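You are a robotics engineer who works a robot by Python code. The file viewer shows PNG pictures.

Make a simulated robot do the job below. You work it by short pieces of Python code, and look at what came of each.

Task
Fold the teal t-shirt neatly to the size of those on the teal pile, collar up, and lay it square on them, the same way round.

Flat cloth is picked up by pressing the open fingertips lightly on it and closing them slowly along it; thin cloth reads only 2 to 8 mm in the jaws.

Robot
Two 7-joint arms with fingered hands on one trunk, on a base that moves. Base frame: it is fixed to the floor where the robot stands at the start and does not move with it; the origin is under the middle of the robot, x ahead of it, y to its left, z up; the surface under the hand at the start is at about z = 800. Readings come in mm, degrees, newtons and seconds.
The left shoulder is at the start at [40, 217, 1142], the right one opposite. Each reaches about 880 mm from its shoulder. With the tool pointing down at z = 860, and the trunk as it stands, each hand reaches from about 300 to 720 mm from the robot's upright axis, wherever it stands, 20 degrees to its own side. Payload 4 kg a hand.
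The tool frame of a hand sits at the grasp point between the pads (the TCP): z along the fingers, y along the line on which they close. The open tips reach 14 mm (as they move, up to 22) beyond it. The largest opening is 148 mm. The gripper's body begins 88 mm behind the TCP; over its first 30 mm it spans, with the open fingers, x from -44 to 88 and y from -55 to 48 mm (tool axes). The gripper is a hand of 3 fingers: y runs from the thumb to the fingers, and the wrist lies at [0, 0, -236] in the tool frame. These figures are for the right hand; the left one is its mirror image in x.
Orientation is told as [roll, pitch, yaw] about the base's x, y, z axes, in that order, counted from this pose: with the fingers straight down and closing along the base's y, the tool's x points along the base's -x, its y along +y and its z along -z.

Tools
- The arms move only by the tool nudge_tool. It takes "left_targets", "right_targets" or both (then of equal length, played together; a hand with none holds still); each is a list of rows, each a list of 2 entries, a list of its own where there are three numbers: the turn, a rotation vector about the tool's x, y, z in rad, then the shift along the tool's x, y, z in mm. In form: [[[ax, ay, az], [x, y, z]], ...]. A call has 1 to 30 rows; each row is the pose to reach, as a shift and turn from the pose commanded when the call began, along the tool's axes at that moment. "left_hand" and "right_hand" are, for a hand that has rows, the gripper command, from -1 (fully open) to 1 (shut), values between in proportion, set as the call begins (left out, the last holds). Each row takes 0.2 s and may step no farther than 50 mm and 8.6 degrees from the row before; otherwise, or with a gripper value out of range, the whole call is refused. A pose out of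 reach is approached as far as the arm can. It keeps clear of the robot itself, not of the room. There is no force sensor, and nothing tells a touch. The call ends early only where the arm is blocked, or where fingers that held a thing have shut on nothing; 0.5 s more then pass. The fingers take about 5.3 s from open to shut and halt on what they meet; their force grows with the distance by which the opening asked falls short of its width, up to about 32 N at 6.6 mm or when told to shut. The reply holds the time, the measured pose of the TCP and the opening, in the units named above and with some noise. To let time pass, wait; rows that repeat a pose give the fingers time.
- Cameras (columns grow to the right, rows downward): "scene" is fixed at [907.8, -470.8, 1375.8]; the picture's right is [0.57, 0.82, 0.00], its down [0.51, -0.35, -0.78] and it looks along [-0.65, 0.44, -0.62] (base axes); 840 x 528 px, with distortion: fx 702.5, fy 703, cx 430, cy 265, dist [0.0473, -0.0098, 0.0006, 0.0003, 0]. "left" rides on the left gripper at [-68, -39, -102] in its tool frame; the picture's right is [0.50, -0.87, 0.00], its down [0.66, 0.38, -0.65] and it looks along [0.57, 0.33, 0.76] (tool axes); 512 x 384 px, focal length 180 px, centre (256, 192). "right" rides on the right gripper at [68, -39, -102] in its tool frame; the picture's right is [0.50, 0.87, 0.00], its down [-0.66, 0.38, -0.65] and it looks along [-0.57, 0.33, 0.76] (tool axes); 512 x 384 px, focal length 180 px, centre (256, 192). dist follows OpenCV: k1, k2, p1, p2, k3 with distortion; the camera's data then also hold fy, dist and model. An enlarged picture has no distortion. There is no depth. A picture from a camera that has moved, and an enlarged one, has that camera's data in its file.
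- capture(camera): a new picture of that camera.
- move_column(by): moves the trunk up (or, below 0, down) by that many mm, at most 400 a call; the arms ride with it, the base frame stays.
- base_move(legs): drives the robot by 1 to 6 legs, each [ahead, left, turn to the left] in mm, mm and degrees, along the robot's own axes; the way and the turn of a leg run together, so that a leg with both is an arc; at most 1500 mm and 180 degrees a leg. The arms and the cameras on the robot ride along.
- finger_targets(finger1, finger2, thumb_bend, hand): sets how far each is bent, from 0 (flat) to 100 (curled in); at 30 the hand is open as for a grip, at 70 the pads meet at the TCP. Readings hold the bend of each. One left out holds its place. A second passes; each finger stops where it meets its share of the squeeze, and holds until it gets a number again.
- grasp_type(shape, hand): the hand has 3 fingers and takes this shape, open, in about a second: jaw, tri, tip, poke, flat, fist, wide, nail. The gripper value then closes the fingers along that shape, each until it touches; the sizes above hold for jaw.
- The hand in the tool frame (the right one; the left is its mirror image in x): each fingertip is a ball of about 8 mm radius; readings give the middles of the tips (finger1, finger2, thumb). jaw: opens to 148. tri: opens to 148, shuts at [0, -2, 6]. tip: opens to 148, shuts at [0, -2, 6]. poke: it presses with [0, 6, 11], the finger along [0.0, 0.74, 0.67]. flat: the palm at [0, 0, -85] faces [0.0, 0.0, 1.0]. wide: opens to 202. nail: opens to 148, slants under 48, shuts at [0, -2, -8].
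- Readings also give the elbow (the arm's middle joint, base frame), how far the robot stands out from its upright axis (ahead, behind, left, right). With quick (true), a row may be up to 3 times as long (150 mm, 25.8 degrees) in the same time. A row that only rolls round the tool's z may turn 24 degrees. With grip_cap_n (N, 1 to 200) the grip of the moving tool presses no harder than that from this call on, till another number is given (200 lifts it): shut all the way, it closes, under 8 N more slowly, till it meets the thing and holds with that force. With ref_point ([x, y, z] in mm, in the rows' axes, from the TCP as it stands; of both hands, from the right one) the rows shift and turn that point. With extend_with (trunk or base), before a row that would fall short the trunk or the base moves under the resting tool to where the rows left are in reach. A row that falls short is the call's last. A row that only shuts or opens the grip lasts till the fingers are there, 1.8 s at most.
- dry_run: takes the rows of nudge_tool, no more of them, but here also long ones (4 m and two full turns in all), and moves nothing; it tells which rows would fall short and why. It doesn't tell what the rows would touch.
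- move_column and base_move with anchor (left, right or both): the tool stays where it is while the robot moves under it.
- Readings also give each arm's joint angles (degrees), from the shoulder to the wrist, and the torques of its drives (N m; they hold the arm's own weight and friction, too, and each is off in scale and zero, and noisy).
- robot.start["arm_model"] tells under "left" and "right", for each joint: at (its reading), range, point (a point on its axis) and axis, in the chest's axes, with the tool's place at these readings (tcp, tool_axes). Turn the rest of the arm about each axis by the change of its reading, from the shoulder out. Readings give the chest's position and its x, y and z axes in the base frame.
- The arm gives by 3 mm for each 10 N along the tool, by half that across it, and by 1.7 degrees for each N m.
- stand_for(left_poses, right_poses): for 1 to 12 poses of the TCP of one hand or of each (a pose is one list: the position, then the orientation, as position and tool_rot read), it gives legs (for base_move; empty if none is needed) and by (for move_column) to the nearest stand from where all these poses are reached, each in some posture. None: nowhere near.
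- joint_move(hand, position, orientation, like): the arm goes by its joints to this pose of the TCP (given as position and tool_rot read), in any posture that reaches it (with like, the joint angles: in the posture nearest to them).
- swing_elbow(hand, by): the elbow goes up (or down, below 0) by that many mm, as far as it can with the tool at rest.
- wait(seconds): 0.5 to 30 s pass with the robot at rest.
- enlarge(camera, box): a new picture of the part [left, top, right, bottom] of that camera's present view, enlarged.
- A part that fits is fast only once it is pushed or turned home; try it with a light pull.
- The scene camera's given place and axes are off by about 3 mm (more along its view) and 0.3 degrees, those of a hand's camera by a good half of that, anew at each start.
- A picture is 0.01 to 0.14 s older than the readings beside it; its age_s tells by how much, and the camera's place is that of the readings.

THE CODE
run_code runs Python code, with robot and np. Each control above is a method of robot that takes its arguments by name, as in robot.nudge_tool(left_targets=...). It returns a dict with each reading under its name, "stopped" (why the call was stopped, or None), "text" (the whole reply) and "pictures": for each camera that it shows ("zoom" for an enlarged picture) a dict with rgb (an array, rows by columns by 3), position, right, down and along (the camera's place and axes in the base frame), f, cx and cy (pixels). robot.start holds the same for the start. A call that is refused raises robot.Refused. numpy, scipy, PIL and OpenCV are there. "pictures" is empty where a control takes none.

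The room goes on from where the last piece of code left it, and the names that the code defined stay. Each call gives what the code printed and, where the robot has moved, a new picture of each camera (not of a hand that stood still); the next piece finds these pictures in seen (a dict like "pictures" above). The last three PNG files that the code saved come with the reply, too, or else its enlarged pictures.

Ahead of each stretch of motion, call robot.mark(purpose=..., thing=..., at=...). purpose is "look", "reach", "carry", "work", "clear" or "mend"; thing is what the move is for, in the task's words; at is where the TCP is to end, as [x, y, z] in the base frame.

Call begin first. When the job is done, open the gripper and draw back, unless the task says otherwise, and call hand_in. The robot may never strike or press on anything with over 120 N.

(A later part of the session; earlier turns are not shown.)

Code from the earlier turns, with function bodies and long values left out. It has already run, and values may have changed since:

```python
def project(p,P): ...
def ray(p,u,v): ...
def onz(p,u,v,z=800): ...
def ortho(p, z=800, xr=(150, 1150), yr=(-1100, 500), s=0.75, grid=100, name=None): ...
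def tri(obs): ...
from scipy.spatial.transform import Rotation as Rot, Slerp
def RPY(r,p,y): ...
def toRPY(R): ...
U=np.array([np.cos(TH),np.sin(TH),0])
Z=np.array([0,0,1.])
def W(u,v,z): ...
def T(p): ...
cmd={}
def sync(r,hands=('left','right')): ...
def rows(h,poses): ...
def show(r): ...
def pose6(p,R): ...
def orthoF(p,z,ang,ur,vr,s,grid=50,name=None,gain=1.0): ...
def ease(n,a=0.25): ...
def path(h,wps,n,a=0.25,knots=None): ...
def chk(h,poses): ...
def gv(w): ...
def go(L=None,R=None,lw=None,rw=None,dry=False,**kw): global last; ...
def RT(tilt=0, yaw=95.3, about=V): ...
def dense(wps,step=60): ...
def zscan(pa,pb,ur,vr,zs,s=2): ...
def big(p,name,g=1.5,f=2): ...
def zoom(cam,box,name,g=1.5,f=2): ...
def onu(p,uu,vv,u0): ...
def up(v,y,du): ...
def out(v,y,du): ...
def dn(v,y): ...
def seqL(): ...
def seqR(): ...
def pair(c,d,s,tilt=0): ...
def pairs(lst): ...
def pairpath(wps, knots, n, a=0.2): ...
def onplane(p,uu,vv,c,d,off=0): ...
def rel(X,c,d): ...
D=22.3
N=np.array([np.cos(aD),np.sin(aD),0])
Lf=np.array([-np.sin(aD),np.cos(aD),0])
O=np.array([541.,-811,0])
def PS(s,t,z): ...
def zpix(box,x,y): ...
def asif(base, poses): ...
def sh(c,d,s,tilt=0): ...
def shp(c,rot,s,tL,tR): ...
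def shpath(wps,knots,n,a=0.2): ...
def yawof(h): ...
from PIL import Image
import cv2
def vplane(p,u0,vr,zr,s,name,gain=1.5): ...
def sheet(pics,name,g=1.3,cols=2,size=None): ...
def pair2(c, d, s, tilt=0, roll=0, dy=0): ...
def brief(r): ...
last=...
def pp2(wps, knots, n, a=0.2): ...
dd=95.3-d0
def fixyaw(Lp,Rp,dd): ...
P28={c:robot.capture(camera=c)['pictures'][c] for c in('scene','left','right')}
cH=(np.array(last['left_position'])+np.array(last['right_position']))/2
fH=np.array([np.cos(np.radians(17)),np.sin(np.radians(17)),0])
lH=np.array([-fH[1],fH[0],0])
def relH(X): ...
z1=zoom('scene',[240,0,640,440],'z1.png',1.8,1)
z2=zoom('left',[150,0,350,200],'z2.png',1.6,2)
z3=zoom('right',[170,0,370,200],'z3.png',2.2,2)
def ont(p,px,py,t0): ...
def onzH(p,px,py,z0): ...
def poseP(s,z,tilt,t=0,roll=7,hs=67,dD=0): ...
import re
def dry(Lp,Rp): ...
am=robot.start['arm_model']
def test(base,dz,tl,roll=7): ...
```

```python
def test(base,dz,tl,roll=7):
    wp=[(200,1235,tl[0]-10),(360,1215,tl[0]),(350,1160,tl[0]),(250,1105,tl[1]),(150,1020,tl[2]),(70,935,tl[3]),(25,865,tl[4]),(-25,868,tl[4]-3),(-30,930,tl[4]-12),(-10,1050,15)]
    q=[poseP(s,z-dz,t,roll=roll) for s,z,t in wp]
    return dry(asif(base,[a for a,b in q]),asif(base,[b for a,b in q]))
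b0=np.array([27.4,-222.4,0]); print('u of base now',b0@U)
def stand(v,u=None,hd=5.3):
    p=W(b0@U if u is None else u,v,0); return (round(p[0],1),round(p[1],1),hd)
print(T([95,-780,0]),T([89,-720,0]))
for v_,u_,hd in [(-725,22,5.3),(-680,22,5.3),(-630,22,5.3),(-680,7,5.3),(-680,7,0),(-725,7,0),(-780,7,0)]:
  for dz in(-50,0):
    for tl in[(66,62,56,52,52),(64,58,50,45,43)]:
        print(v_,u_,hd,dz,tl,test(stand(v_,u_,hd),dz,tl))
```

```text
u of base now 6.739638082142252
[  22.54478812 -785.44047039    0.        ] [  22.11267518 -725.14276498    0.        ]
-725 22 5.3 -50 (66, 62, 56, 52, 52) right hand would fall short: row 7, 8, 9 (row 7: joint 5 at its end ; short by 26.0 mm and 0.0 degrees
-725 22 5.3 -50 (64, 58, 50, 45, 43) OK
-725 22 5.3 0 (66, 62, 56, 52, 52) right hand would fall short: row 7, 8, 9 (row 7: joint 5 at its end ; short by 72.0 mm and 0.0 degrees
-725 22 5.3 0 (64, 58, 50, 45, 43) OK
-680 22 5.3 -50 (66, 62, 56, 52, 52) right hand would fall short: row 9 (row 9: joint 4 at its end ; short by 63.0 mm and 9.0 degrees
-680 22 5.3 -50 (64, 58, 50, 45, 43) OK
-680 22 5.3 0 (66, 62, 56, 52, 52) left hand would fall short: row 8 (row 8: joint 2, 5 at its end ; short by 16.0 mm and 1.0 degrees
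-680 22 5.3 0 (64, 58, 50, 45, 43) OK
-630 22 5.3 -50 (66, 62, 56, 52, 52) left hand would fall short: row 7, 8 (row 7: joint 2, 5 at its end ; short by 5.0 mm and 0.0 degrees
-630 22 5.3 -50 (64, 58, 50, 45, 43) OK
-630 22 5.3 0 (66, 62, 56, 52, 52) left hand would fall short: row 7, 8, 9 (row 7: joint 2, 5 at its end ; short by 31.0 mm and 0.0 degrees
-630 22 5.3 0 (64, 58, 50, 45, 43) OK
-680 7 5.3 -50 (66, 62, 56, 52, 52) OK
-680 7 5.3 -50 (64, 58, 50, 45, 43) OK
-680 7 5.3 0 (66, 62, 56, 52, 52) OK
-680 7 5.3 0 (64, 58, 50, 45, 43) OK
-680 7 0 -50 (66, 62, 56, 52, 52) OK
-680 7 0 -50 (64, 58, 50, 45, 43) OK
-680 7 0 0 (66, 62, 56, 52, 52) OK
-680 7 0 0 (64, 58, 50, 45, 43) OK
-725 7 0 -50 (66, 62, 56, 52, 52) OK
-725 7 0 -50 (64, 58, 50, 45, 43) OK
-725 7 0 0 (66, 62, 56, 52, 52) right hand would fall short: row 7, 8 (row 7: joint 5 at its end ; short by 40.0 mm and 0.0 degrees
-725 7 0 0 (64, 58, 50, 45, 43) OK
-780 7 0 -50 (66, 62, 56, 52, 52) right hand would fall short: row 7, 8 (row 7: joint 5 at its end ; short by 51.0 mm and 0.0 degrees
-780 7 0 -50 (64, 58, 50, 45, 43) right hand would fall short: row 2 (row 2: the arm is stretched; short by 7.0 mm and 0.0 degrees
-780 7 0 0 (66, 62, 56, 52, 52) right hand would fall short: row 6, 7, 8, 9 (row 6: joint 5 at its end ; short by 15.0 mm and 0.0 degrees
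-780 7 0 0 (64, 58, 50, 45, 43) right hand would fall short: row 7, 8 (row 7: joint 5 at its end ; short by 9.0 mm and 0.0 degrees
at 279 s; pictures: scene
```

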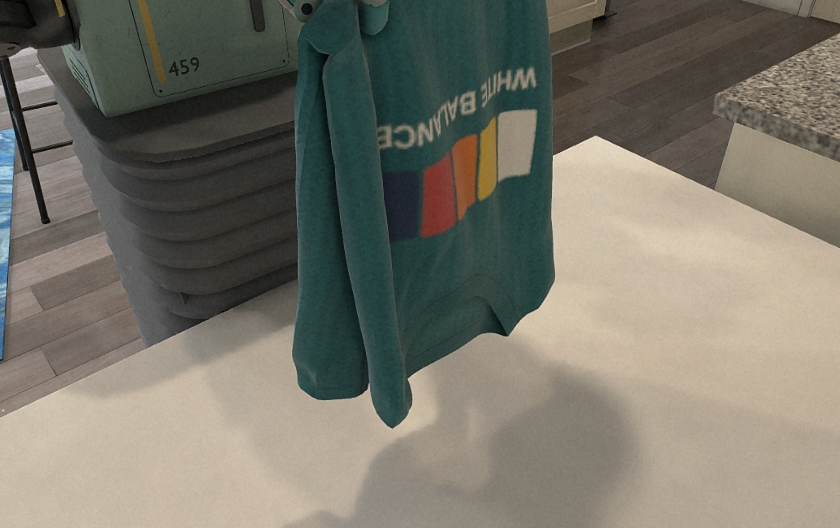

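```python
c1=(cmd['left'][0]+cmd['right'][0])/2
Lp,Rp=pp2([(c1,17,67,10,7,0),(W(550,-262,1238),D,67,60,7,0)],[0,1],14,0.35)
n=len(Lp)
for i in range(n):
    Rz=Rot.from_euler('z',dd*(1-(i+1)/n),degrees=True).as_matrix()
    Lp[i]=(Lp[i][0],Rz@Lp[i][1]); Rp[i]=(Rp[i][0],Rz@Rp[i][1])
d=go(Lp,Rp,dry=True)
if 'every row is in reach' in d['text']:
    robot.mark(purpose='carry',thing='teal t-shirt',at=Rp[-1][0].round().tolist())
    r=go(Lp,Rp)
```

```text
{'left': (np.float64(5.6), np.float64(5.5)), 'right': (np.float64(6.8), np.float64(5.5))}
every row is in reach
left fingertips at the last pose, as now bent (base frame): [[544.0, -142.0, 1229.0], [549.0, -157.0, 1229.0], [556.0, -144.0, 1246.0]]
right fingertips at the last pose, as now bent (base frame): [[600.0, -279.0, 1228.0], [593.0, -266.0, 1228.0], [606.0, -267.0, 1246.0]]
t 283.1 stopped None base [27.4, -222.4, -0.0] chest [34.6, -224.5, 1140.6]
left [544.4, -147.3, 1238.7] uvz [ 528.5 -197.  1238.7] [-60.3, 3.6, 106.3] w 5.7 tips [[-4.9, 8.3, 6.4], [8.0, 7.7, 6.9], [0.4, -11.9, 6.9]] bend [70.0, 68.0, 69.0] 
   q [139.5, 17.7, -103.0, 117.0, -140.9, 113.1, 75.9] tq [14.69, 2.42, 4.07, -3.71, -0.62, -0.25, 0.02] elbow [307.0, 75.0, 1409.0]
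right [595.6, -273.0, 1238.5] uvz [ 567.8 -326.8 1238.5] [-60.3, -3.6, 118.6] w 6.7 tips [[7.1, 7.6, 6.4], [-6.1, 7.6, 5.4], [-0.8, -11.8, 7.3]] bend [69.0, 69.0, 69.0] 
   q [108.6, 35.6, -71.3, 113.1, -135.7, 85.2, 32.7] tq [12.62, -0.96, 7.25, -0.87, -0.68, -0.71, 0.06] elbow [364.0, -630.0, 1251.0]
left meas-cmd [-2.   0.8  0.7]
right meas-cmd [-1.7 -0.9  0.5]
at 283 s; pictures: scene, right, left
```

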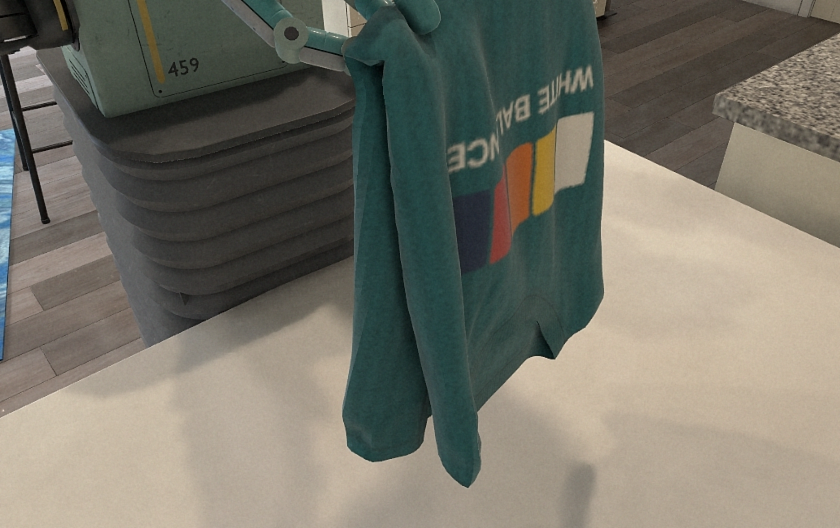

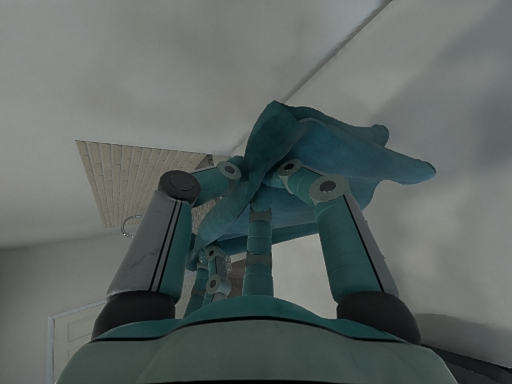

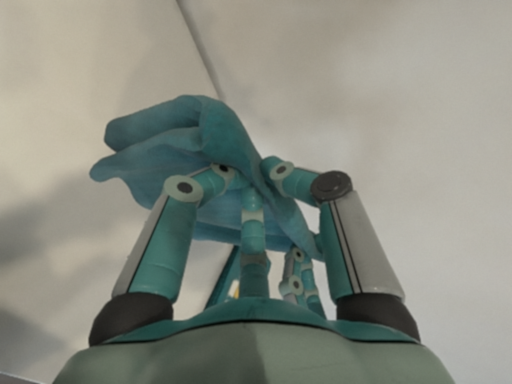

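```python
P29={c:robot.capture(camera=c)['pictures'][c] for c in('scene','left','right')}
cH=(np.array(last['left_position'])+np.array(last['right_position']))/2; fH=N; lH=Lf
z1=zoom('scene',[300,240,660,500],'z1.png',1.9,1)
z2=zoom('left',[60,70,260,220],'z2.png',1.7,2)
z3=zoom('right',[260,80,460,230],'z3.png',2.3,2)
```

```text
at 283 s; pictures: z1.png, z2.png, z3.png
```

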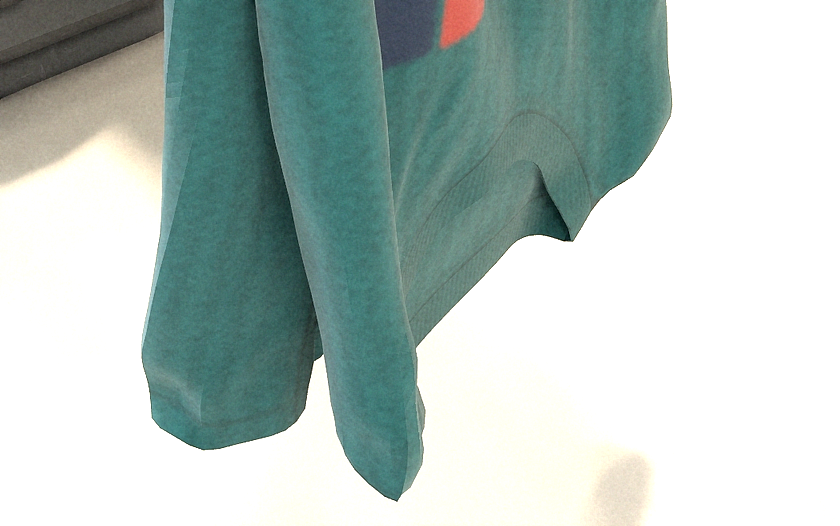

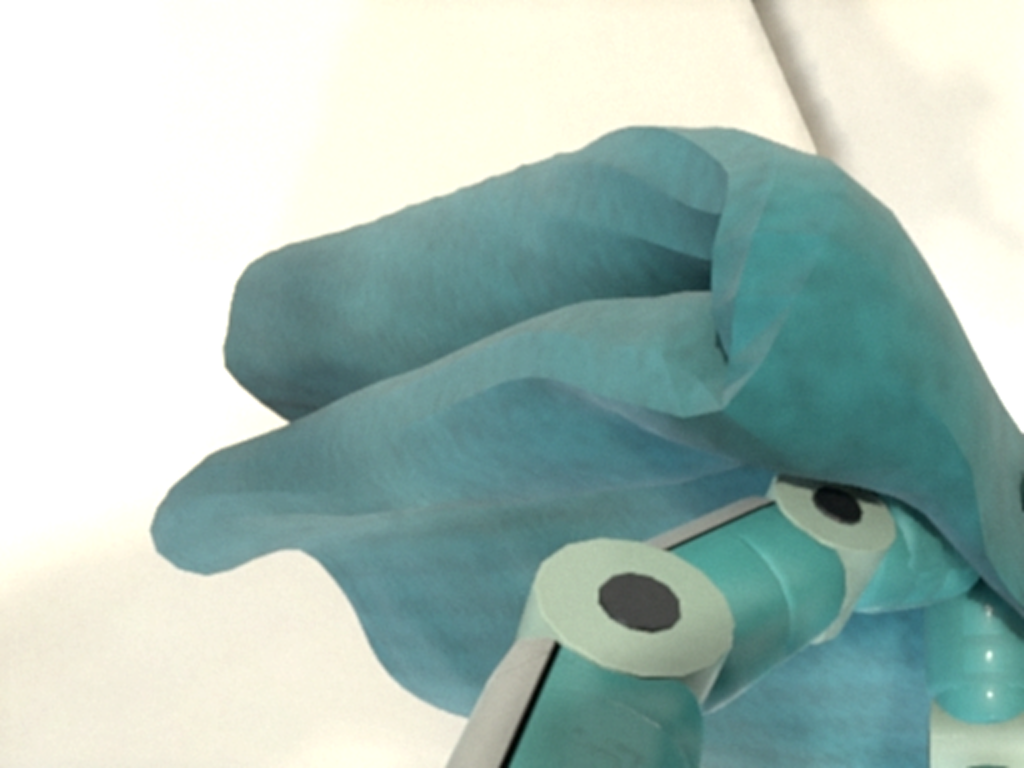

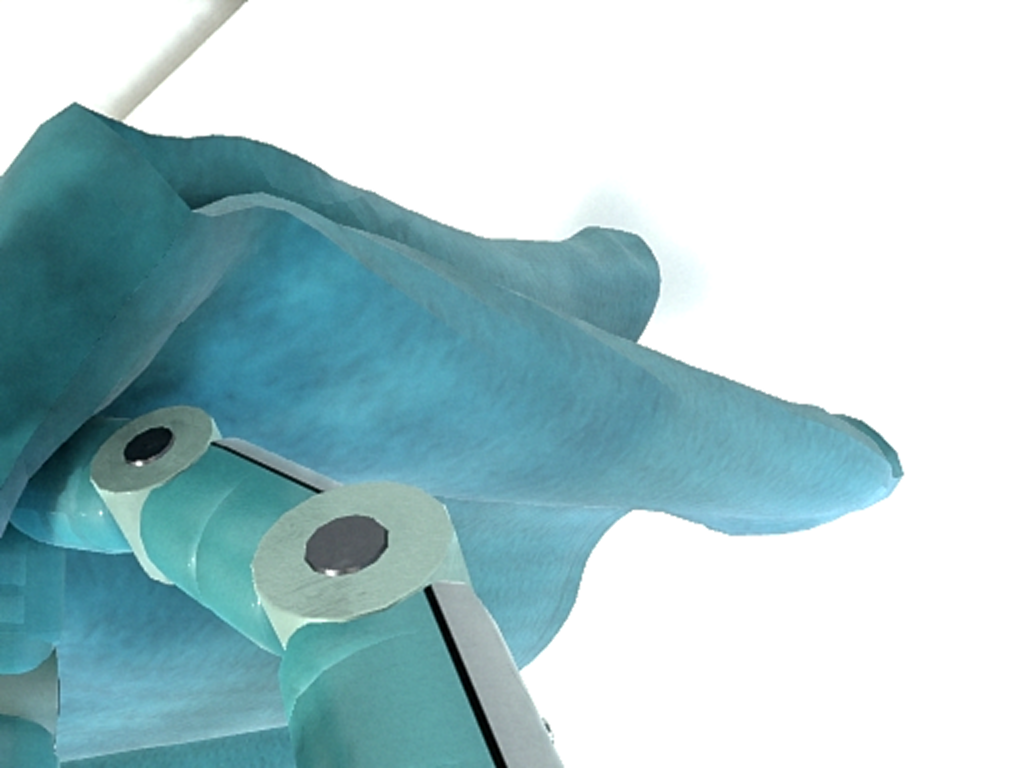

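```python
for nm,obs in [('collar R',[(z1,398,500),(z3,645/2,245/2)]),('collar L',[(z1,640,172),(z2,225/2,355/2)]),('collar L2',[(z1,670,115),(z2,250/2,265/2)]),('hem R',[(z1,152,416),(z3,902/2,474/2)]),('hem R2',[(z1,203,449),(z3,850/2,418/2)])]:
    X,e=tri(obs); print(nm,relH(X),e)
print('tipL',[ont(z1,571,240,t) for t in (70,80,90)])
print('hemR flap',[ont(z1,305,410,t) for t in (-115,-100,-85)])
for px in [(152,530),(200,574),(300,550),(380,660),(460,715)]: print('L hem',px,[onzH(z2,px[0]/2,px[1]/2,z) for z in (-305,-325)])
for px in [(902,474),(770,534),(635,510),(570,610),(520,668)]: print('R hem',px,[onzH(z3,px[0]/2,px[1]/2,z) for z in (-305,-325)])
```

```text
collar R [  78. -115. -288.] [array([-6.,  3.]), array([-4.3,  0.6])]
collar L [  60.  129. -336.] [array([-20.3,   1.7]), array([  3.2, -13.3])]
collar L2 [  73.  141. -302.] [array([-5.5,  0.9]), array([ 0.9, -3.8])]
hem R [ -24. -120. -308.] [array([ 1.7, -0.6]), array([ 1.6, -0. ])]
hem R2 [  -1. -120. -312.] [array([-0.7,  0.3]), array([-0.6,  0. ])]
tipL [array([  62.,   70., -329.]), array([  59.,   80., -340.]), array([  55.,   90., -351.])]
hemR flap [array([  42., -115., -264.]), array([  32., -100., -287.]), array([  21.,  -85., -311.])]
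L hem (152, 530) [array([ -14.,  108., -305.]), array([ -12.,  106., -325.])]
L hem (200, 574) [array([ -19.,   91., -305.]), array([ -16.,   88., -325.])]
L hem (300, 550) [array([   4.,   75., -305.]), array([   8.,   71., -325.])]
L hem (380, 660) [array([ -13.,   33., -305.]), array([ -11.,   27., -325.])]
L hem (460, 715) [array([ -16.,   -2., -305.]), array([ -14.,  -10., -325.])]
R hem (902, 474) [array([ -24., -120., -305.]), array([ -22., -119., -325.])]
R hem (770, 534) [array([ -20.,  -85., -305.]), array([ -18.,  -82., -325.])]
R hem (635, 510) [array([   8.,  -61., -305.]), array([  12.,  -56., -325.])]
R hem (570, 610) [array([  -9.,  -23., -305.]), array([  -7.,  -16., -325.])]
R hem (520, 668) [array([ -19.,    5., -305.]), array([ -16.,   13., -325.])]
at 283 s; pictures: none, as the robot has not moved
```

```python
tgt=np.array(stand(-682,7,0)[:2]); cur=np.array(last['robot x, y, heading'][:2]); dlt=tgt-cur; print(dlt)
robot.mark(purpose='carry',thing='teal t-shirt',at=(cmd['right'][0]+np.r_[dlt,0]).round().tolist())
r=robot.base_move(legs=[[float(dlt[0]),float(dlt[1]),0.0]]); last=r; show(r); print(r['text'][:300])
```

```text
[  42.6 -456. ]
t 286.8 stopped None base [75.0, -679.3, -0.1] chest [77.5, -682.0, 1140.6]
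left [587.1, -605.0, 1239.3] uvz [ 528.7 -656.6 1239.3] [-60.3, 3.5, 106.3] w 5.7 tips [[-4.9, 8.3, 6.4], [8.0, 7.7, 6.9], [0.4, -11.9, 6.9]] bend [70.0, 68.0, 69.0] 
   q [139.6, 17.6, -103.0, 116.9, -140.8, 113.1, 75.8] tq [14.63, 1.88, 3.77, -3.99, -0.64, -0.2, 0.01] elbow [349.0, -381.0, 1409.0]
right [638.4, -729.8, 1238.5] uvz [ 568.3 -785.6 1238.5] [-60.3, -3.7, 118.7] w 6.7 tips [[7.1, 7.6, 6.4], [-6.1, 7.6, 5.4], [-0.8, -11.8, 7.3]] bend [69.0, 69.0, 69.0] 
   q [108.6, 35.6, -71.3, 113.1, -135.8, 85.2, 32.8] tq [12.24, -0.8, 7.59, -0.51, -0.67, -0.71, 0.02] elbow [407.0, -1086.0, 1251.0]
clock: 286.8
left_position: [587.1, -605.0, 1239.3]
left_tool_rot: [-60.3, 3.5, 106.3]
left_width: 5.7
left_shape: fingers
left_bend: [70.0, 68.0, 69.0]
left_fingertips: [[-4.9, 8.3, 6.4], [8.0, 7.7, 6.9], [0.4, -11.9, 6.9]]
left_joint angles: [139.6, 17.6, -103.0, 116.9, -140.8, 113.1, 75.8]
left_j
at 287 s; pictures: scene, right, left
```

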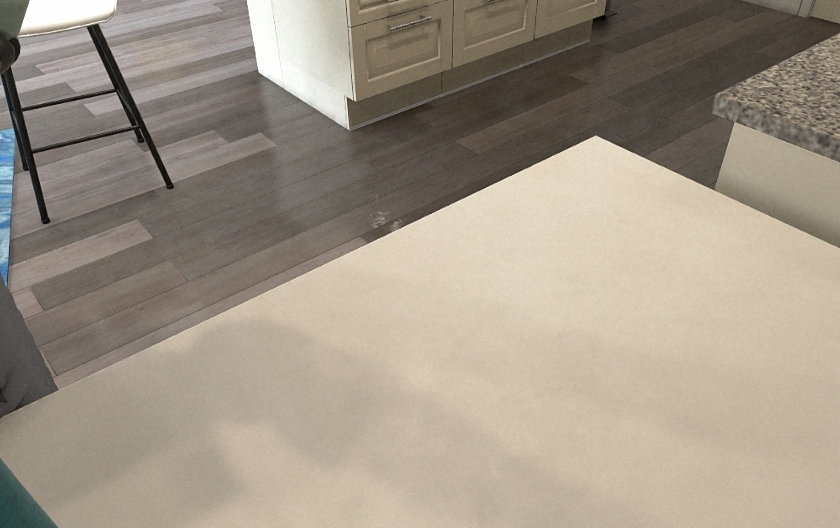

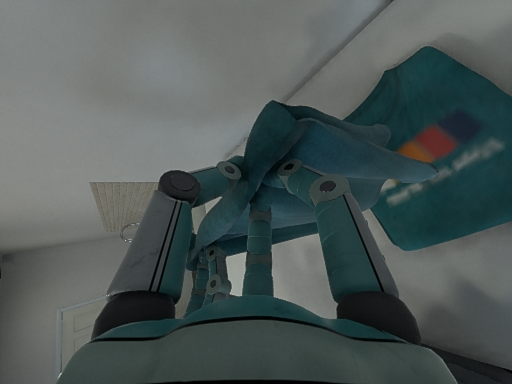

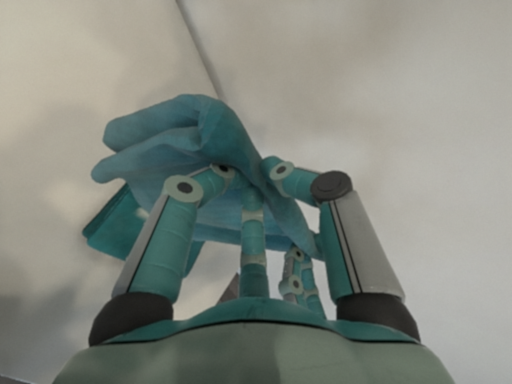

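```python
r=robot.capture(camera='left'); print({k:r[k] for k in ('robot x, y, heading','chest position','left_position','right_position') if k in r})
sync(last)
P30={c:robot.capture(camera=c)['pictures'][c] for c in('left','right')}
def orthoP(p,z,name,gain=1.5,sr=(-80,440),tr=(-220,220),s=2,box=True):
    ss=np.arange(sr[1],sr[0],-1/s); ts=np.arange(tr[1],tr[0],-1/s)
    S_,T_=np.meshgrid(ss,ts,indexing='ij'); Pw=np.array([O[0],O[1],0])+S_[...,None]*N+T_[...,None]*Lf+z*Z
    uv,zz=project(p,Pw); uv[zz<1]=-100
    im=cv2.remap(np.clip(p['rgb']*gain,0,255).astype('u1'),uv[...,0].astype('f4'),uv[...,1].astype('f4'),cv2.INTER_CUBIC)
    ov=im.copy()
    for x in range(int(np.ceil(sr[0]/50))*50,sr[1]+1,50):
        y=int(round((sr[1]-x)*s)); cv2.line(ov,(0,y),(im.shape[1],y),(255,255,0),1)
        for q in(im,ov): cv2.putText(q,str(x),(2,y-2),0,0.4,(255,0,0),1)
    for x in range(int(np.ceil(tr[0]/50))*50,tr[1]+1,50):
        y=int(round((tr[1]-x)*s)); cv2.line(ov,(y,0),(y,im.shape[0]),(255,255,0),1)
        for q in(im,ov): cv2.putText(q,str(x),(y+2,12),0,0.4,(255,0,0),1)
    if box: cv2.rectangle(ov,(int((tr[1]-134)*s),int((sr[1]-350)*s)),(int((tr[1]+134)*s),int(sr[1]*s)),(255,0,255),2)
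    im=cv2.addWeighted(im,0.7,ov,0.3,0)
    if name: Image.fromarray(im).save(name)
    return im
print(O)
Image.fromarray(np.hstack([orthoP(P30['left'],838,None,1.4),orthoP(P30['right'],838,None,2.0)])).save('a.png')
```

```text
{}
[ 541. -811.    0.]
at 289 s; pictures: a.png
```

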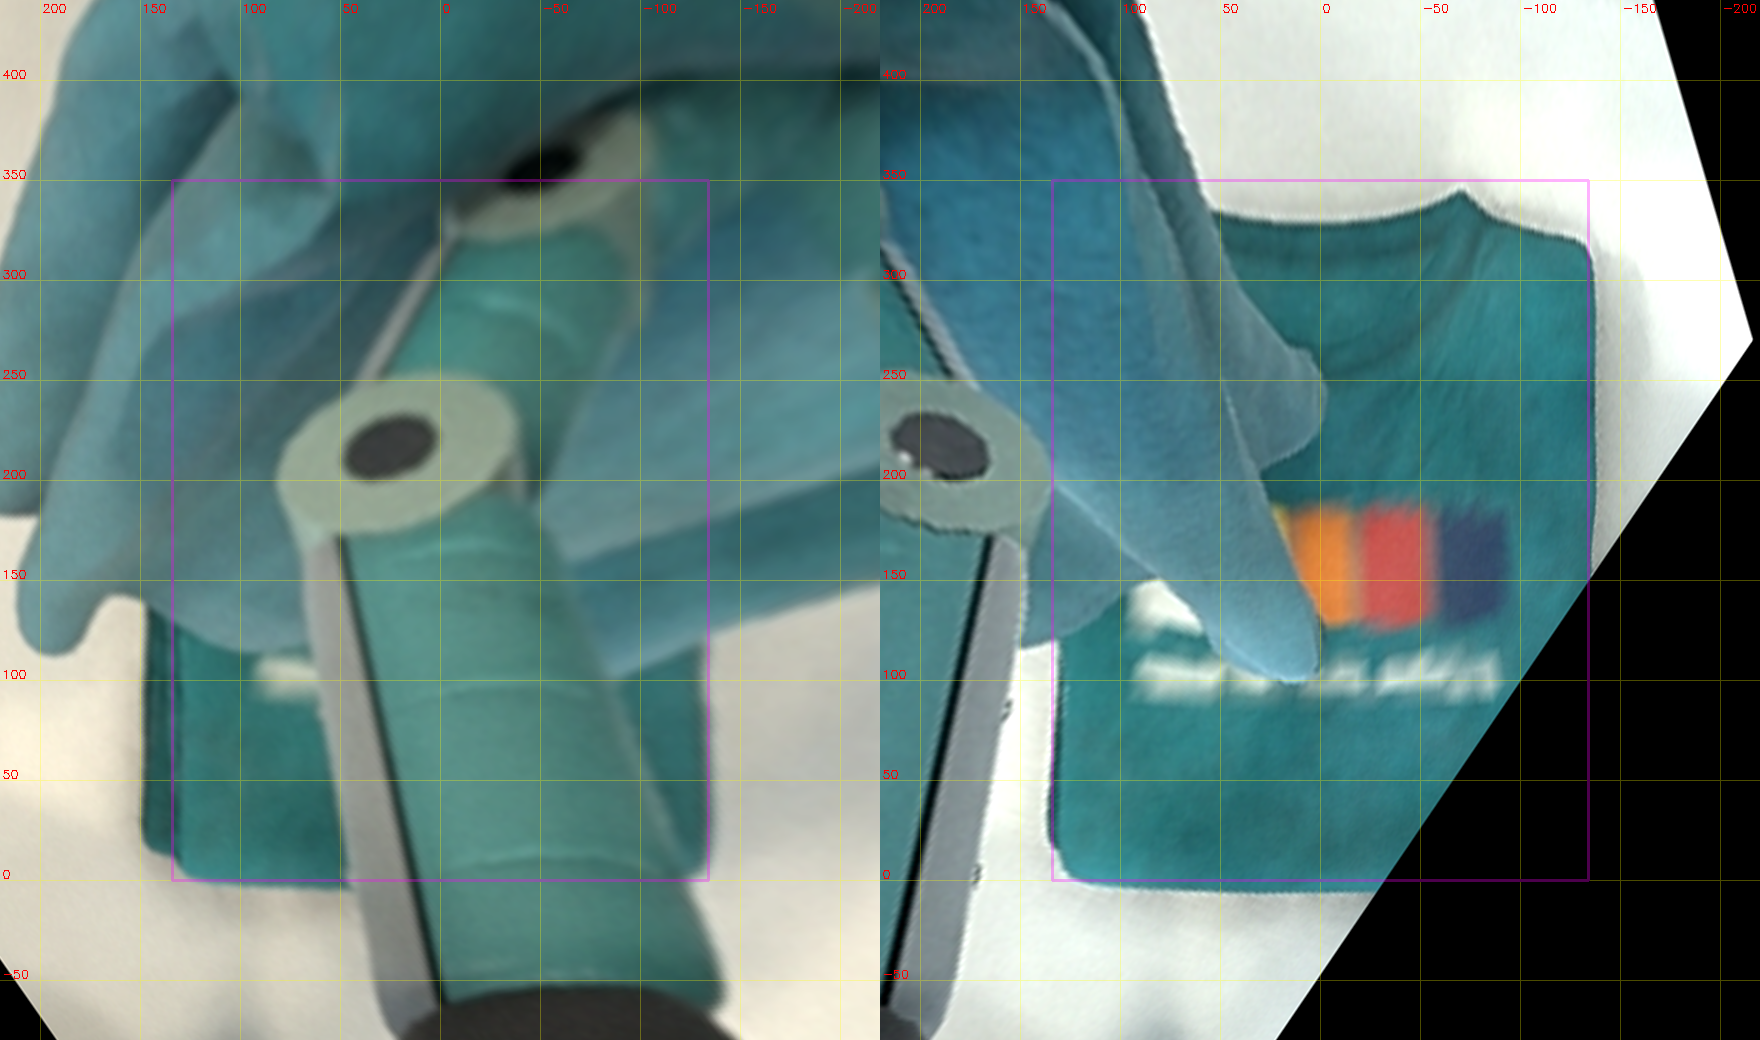

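```python
def relP(X): X=np.asarray(X,float)-np.array([O[0],O[1],0]); return np.array([X@N,X@Lf,X[2]]).round(1)
c1=(cmd['left'][0]+cmd['right'][0])/2; print(relP(c1),relP(cmd['left'][0]),relP(cmd['right'][0]))
TC=-5
a,b=poseP(342,1172,66,t=TC); am_,bm_=poseP(270,1222,64,t=20)
n=16
Lp=path('left',[am_,a],n,a=0.32,knots=[0,0.66,1]); Rp=path('right',[bm_,b],n,a=0.32,knots=[0,0.66,1])
rest=[poseP(s,z,t,t=TC) for s,z,t in [(270,1138,65),(180,1073,62),(98,995,57),(48,930,53),(22,882,51),(11,863,50),(-35,866,47),(-38,930,36),(-10,1050,15)]]
print(dry([Lp[7],Lp[-1]]+[x for x,y in rest],[Rp[7],Rp[-1]]+[y for x,y in rest]))
d=go(Lp,Rp,dry=True)
if 'every row is in reach' in d['text']:
    robot.mark(purpose='carry',thing='teal t-shirt',at=Rp[-1][0].round().tolist())
    r=go(Lp,Rp)
```

```text
[ 120.9  105.6 1238.9] [ 120.8  173.1 1239.3] [ 120.9   38.2 1238.5]
OK
{'left': (np.float64(24.4), np.float64(0.5)), 'right': (np.float64(24.3), np.float64(0.5))}
every row is in reach
left fingertips at the last pose, as now bent (base frame): [[835.0, -617.0, 1162.0], [839.0, -629.0, 1162.0], [845.0, -619.0, 1180.0]]
right fingertips at the last pose, as now bent (base frame): [[890.0, -751.0, 1162.0], [883.0, -740.0, 1163.0], [895.0, -741.0, 1181.0]]
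t 293.0 stopped None base [75.0, -679.2, -0.1] chest [79.2, -680.8, 1140.6]
left [834.3, -622.2, 1171.8] uvz [ 773.3 -696.6 1171.8] [-66.4, 2.8, 105.7] w 5.7 tips [[-4.9, 8.3, 6.4], [8.0, 7.7, 6.9], [0.4, -11.9, 6.9]] bend [70.0, 68.0, 69.0] 
   q [117.7, 4.8, -115.4, 70.2, -147.8, 80.9, 71.6] tq [21.79, 3.41, 4.88, -3.66, -0.66, -0.33, -0.01] elbow [443.0, -460.0, 1300.0]
right [885.2, -746.2, 1171.9] uvz [ 812.5 -824.8 1171.9] [-66.2, -2.9, 118.4] w 6.6 tips [[7.1, 7.6, 6.4], [-6.1, 7.6, 5.4], [-0.8, -11.8, 7.3]] bend [69.0, 69.0, 69.0] 
   q [93.5, 18.8, -67.7, 57.7, -124.5, 53.2, -0.6] tq [17.27, 0.78, 6.33, 2.92, -0.21, -0.84, 0.06] elbow [466.0, -988.0, 1175.0]
left meas-cmd [ 0.4  1.7 -0.2]
right meas-cmd [ 0.5  1.6 -0.1]
at 293 s; pictures: scene, right, left
```

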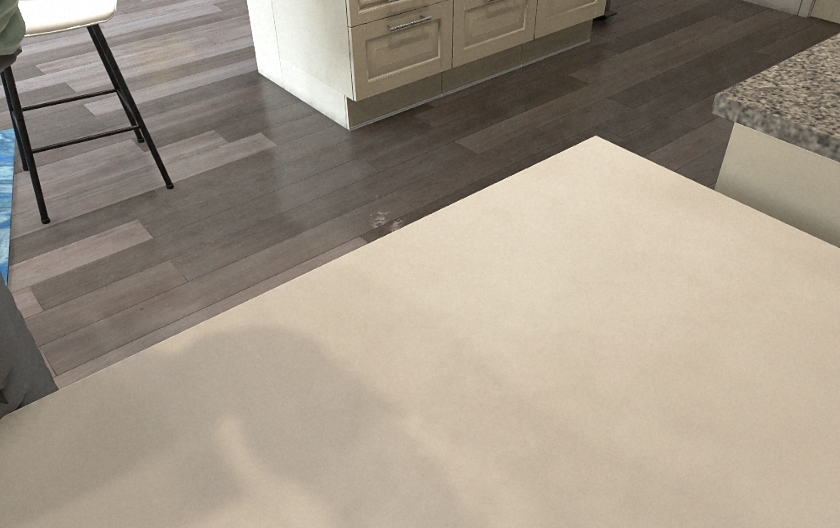

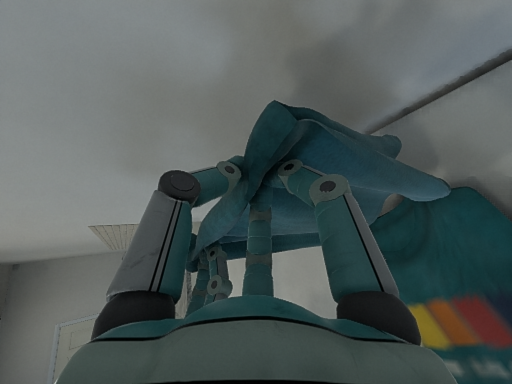

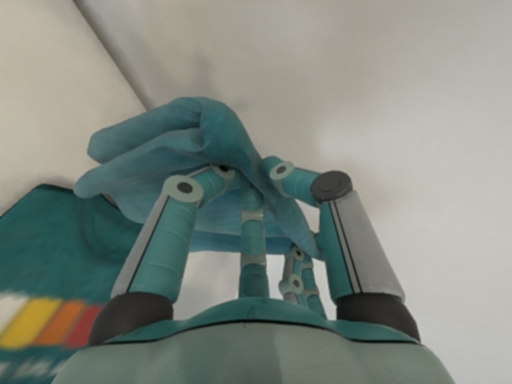

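```python
P31={c:robot.capture(camera=c)['pictures'][c] for c in('left','right')}
Image.fromarray(np.hstack([orthoP(P31['left'],840,None,1.5,sr=(100,480)),orthoP(P31['right'],840,None,2.3,sr=(100,480))])).save('a.png')
Image.fromarray(np.hstack([orthoP(P31['left'],860,None,1.5,sr=(100,480)),orthoP(P31['right'],860,None,2.3,sr=(100,480))])).save('b.png')
```

```text
at 293 s; pictures: a.png, b.png
```

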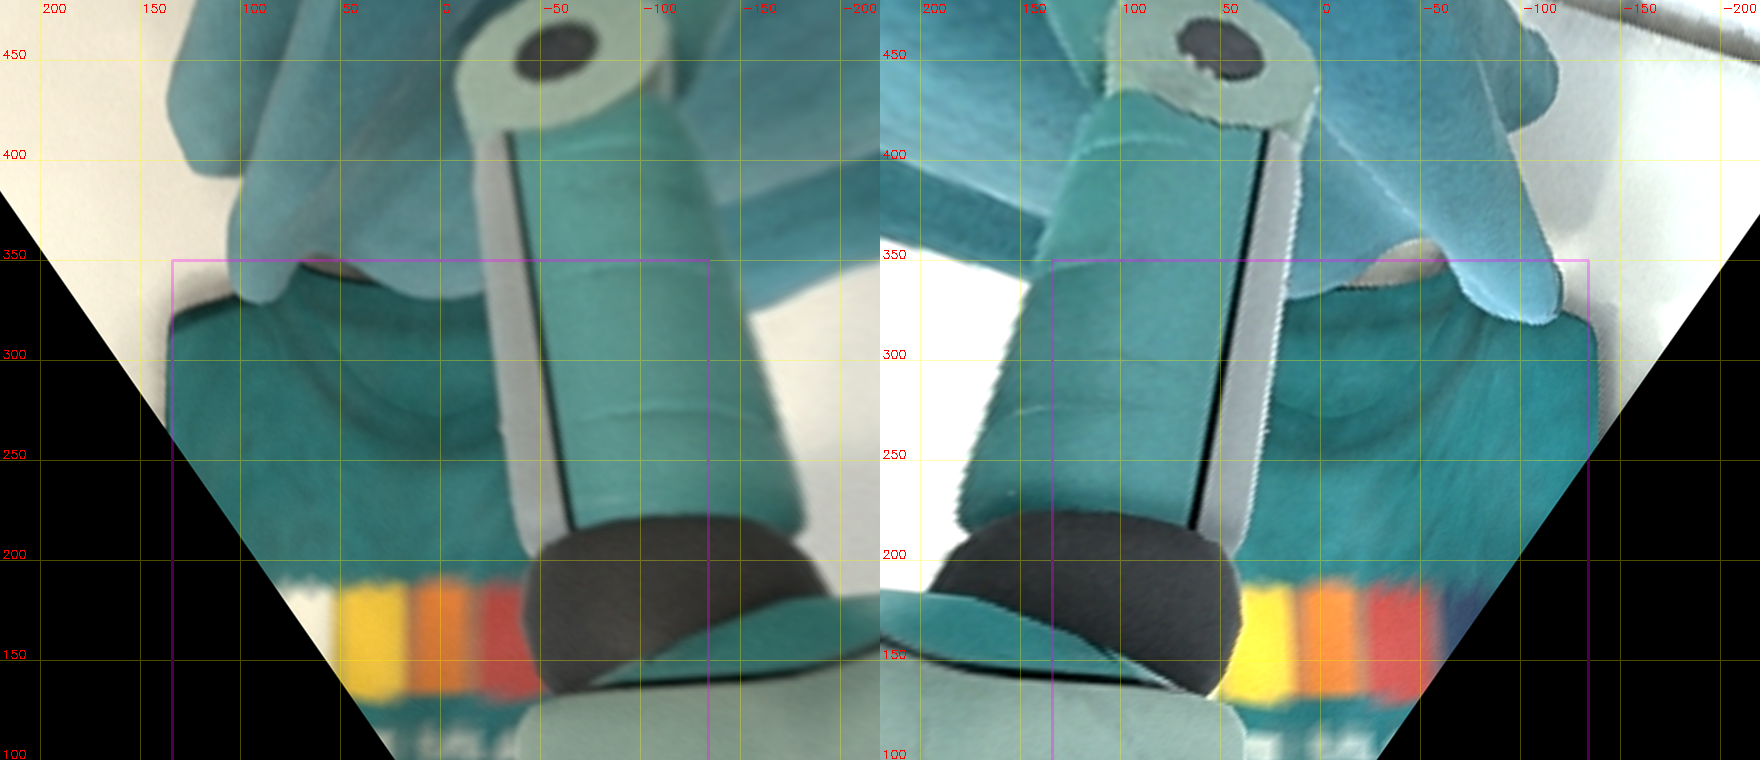

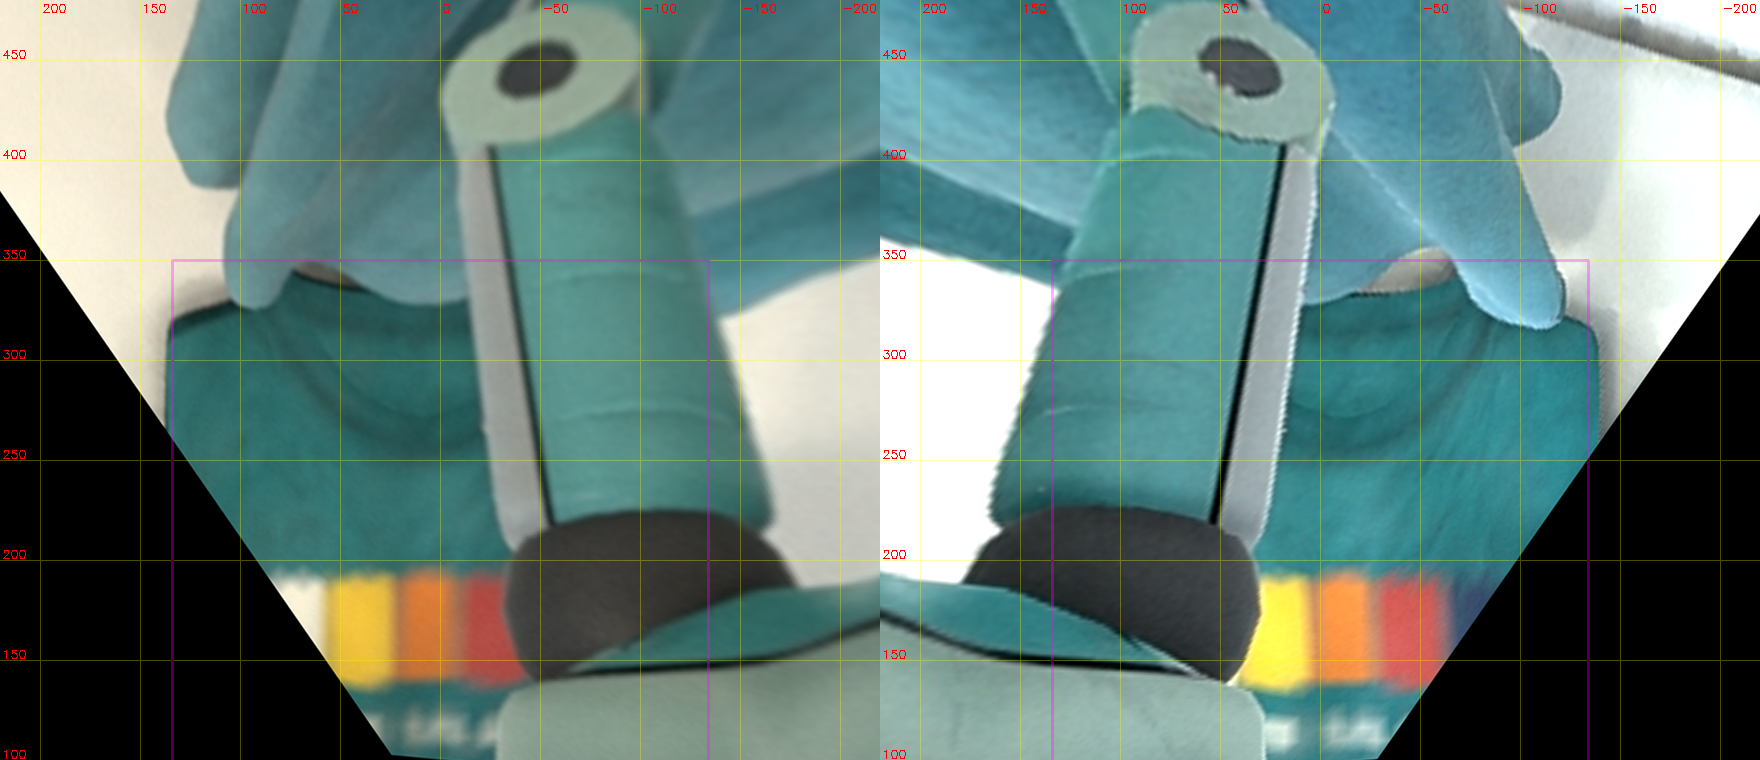

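```python
def ppath(wps,n,a=0.25,knots=None):
    q=[poseP(*w[:3],t=(w[3] if len(w)>3 else TC)) for w in wps]
    if knots is None:
        pts=np.array([(cmd['left'][0]+cmd['right'][0])/2]+[(x[0]+y[0])/2 for x,y in q]); dl=np.linalg.norm(np.diff(pts,axis=0),axis=1); knots=np.r_[0,np.cumsum(dl)]/dl.sum()
    return path('left',[x for x,y in q],n,a,knots),path('right',[y for x,y in q],n,a,knots)
Lp,Rp=ppath([(329,1152,66),(298,1141,66),(255,1122,65),(200,1085,63)],14,0.25)
print([relP((a[0]+b[0])/2)[[0,2]].round().tolist() for a,b in zip(Lp,Rp)])
d=go(Lp,Rp,dry=True)
if 'every row is in reach' in d['text']:
    robot.mark(purpose='carry',thing='teal t-shirt',at=Rp[-1][0].round().tolist())
    r=go(Lp,Rp)
    P32={c:robot.capture(camera=c)['pictures'][c] for c in('left','right')}
    Image.fromarray(np.hstack([orthoP(P32['left'],845,None,1.5,sr=(50,480)),orthoP(P32['right'],845,None,2.3,sr=(50,480))])).save('a.png')
    z2=zoom('left',[0,70,260,265],'z2.png',1.7,2)
    z3=zoom('right',[252,70,512,265],'z3.png',2.3,2)
```

```text
[[341.0, 1170.0], [338.0, 1163.0], [331.0, 1154.0], [318.0, 1147.0], [302.0, 1142.0], [287.0, 1136.0], [272.0, 1130.0], [257.0, 1123.0], [243.0, 1115.0], [230.0, 1107.0], [217.0, 1098.0], [207.0, 1091.0], [202.0, 1086.0], [200.0, 1085.0]]
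{'left': (np.float64(17.1), np.float64(0.5)), 'right': (np.float64(17.1), np.float64(0.5))}
every row is in reach
left fingertips at the last pose, as now bent (base frame): [[703.0, -671.0, 1075.0], [708.0, -684.0, 1075.0], [714.0, -673.0, 1093.0]]
right fingertips at the last pose, as now bent (base frame): [[758.0, -805.0, 1075.0], [751.0, -794.0, 1076.0], [764.0, -795.0, 1093.0]]
t 296.5 stopped None base [75.0, -679.2, -0.1] chest [78.2, -681.6, 1140.6]
left [703.1, -676.3, 1085.2] uvz [ 637.6 -738.4 1085.2] [-63.3, 3.0, 106.1] w 5.7 tips [[-4.9, 8.3, 6.4], [8.0, 7.7, 6.9], [0.4, -11.9, 6.9]] bend [70.0, 68.0, 69.0] 
   q [120.2, 1.3, -118.3, 99.4, -155.1, 100.6, 91.1] tq [18.11, 3.25, 4.29, -2.82, -0.64, -0.01, 0.12] elbow [436.0, -482.0, 1313.0]
right [752.8, -800.4, 1085.6] uvz [ 675.6 -866.5 1085.6] [-63.4, -3.0, 118.7] w 6.6 tips [[7.1, 7.6, 6.4], [-6.1, 7.6, 5.4], [-0.8, -11.8, 7.3]] bend [69.0, 69.0, 69.0] 
   q [82.5, 41.7, -68.8, 102.3, -142.3, 60.6, 23.4] tq [13.45, 1.33, 7.93, 1.9, -0.48, -0.7, 0.1] elbow [403.0, -1118.0, 1114.0]
left meas-cmd [0.6 1.4 0.2]
right meas-cmd [-0.6  1.3  0.6]
at 297 s; pictures: scene, right, left, a.png, z2.png, z3.png
```

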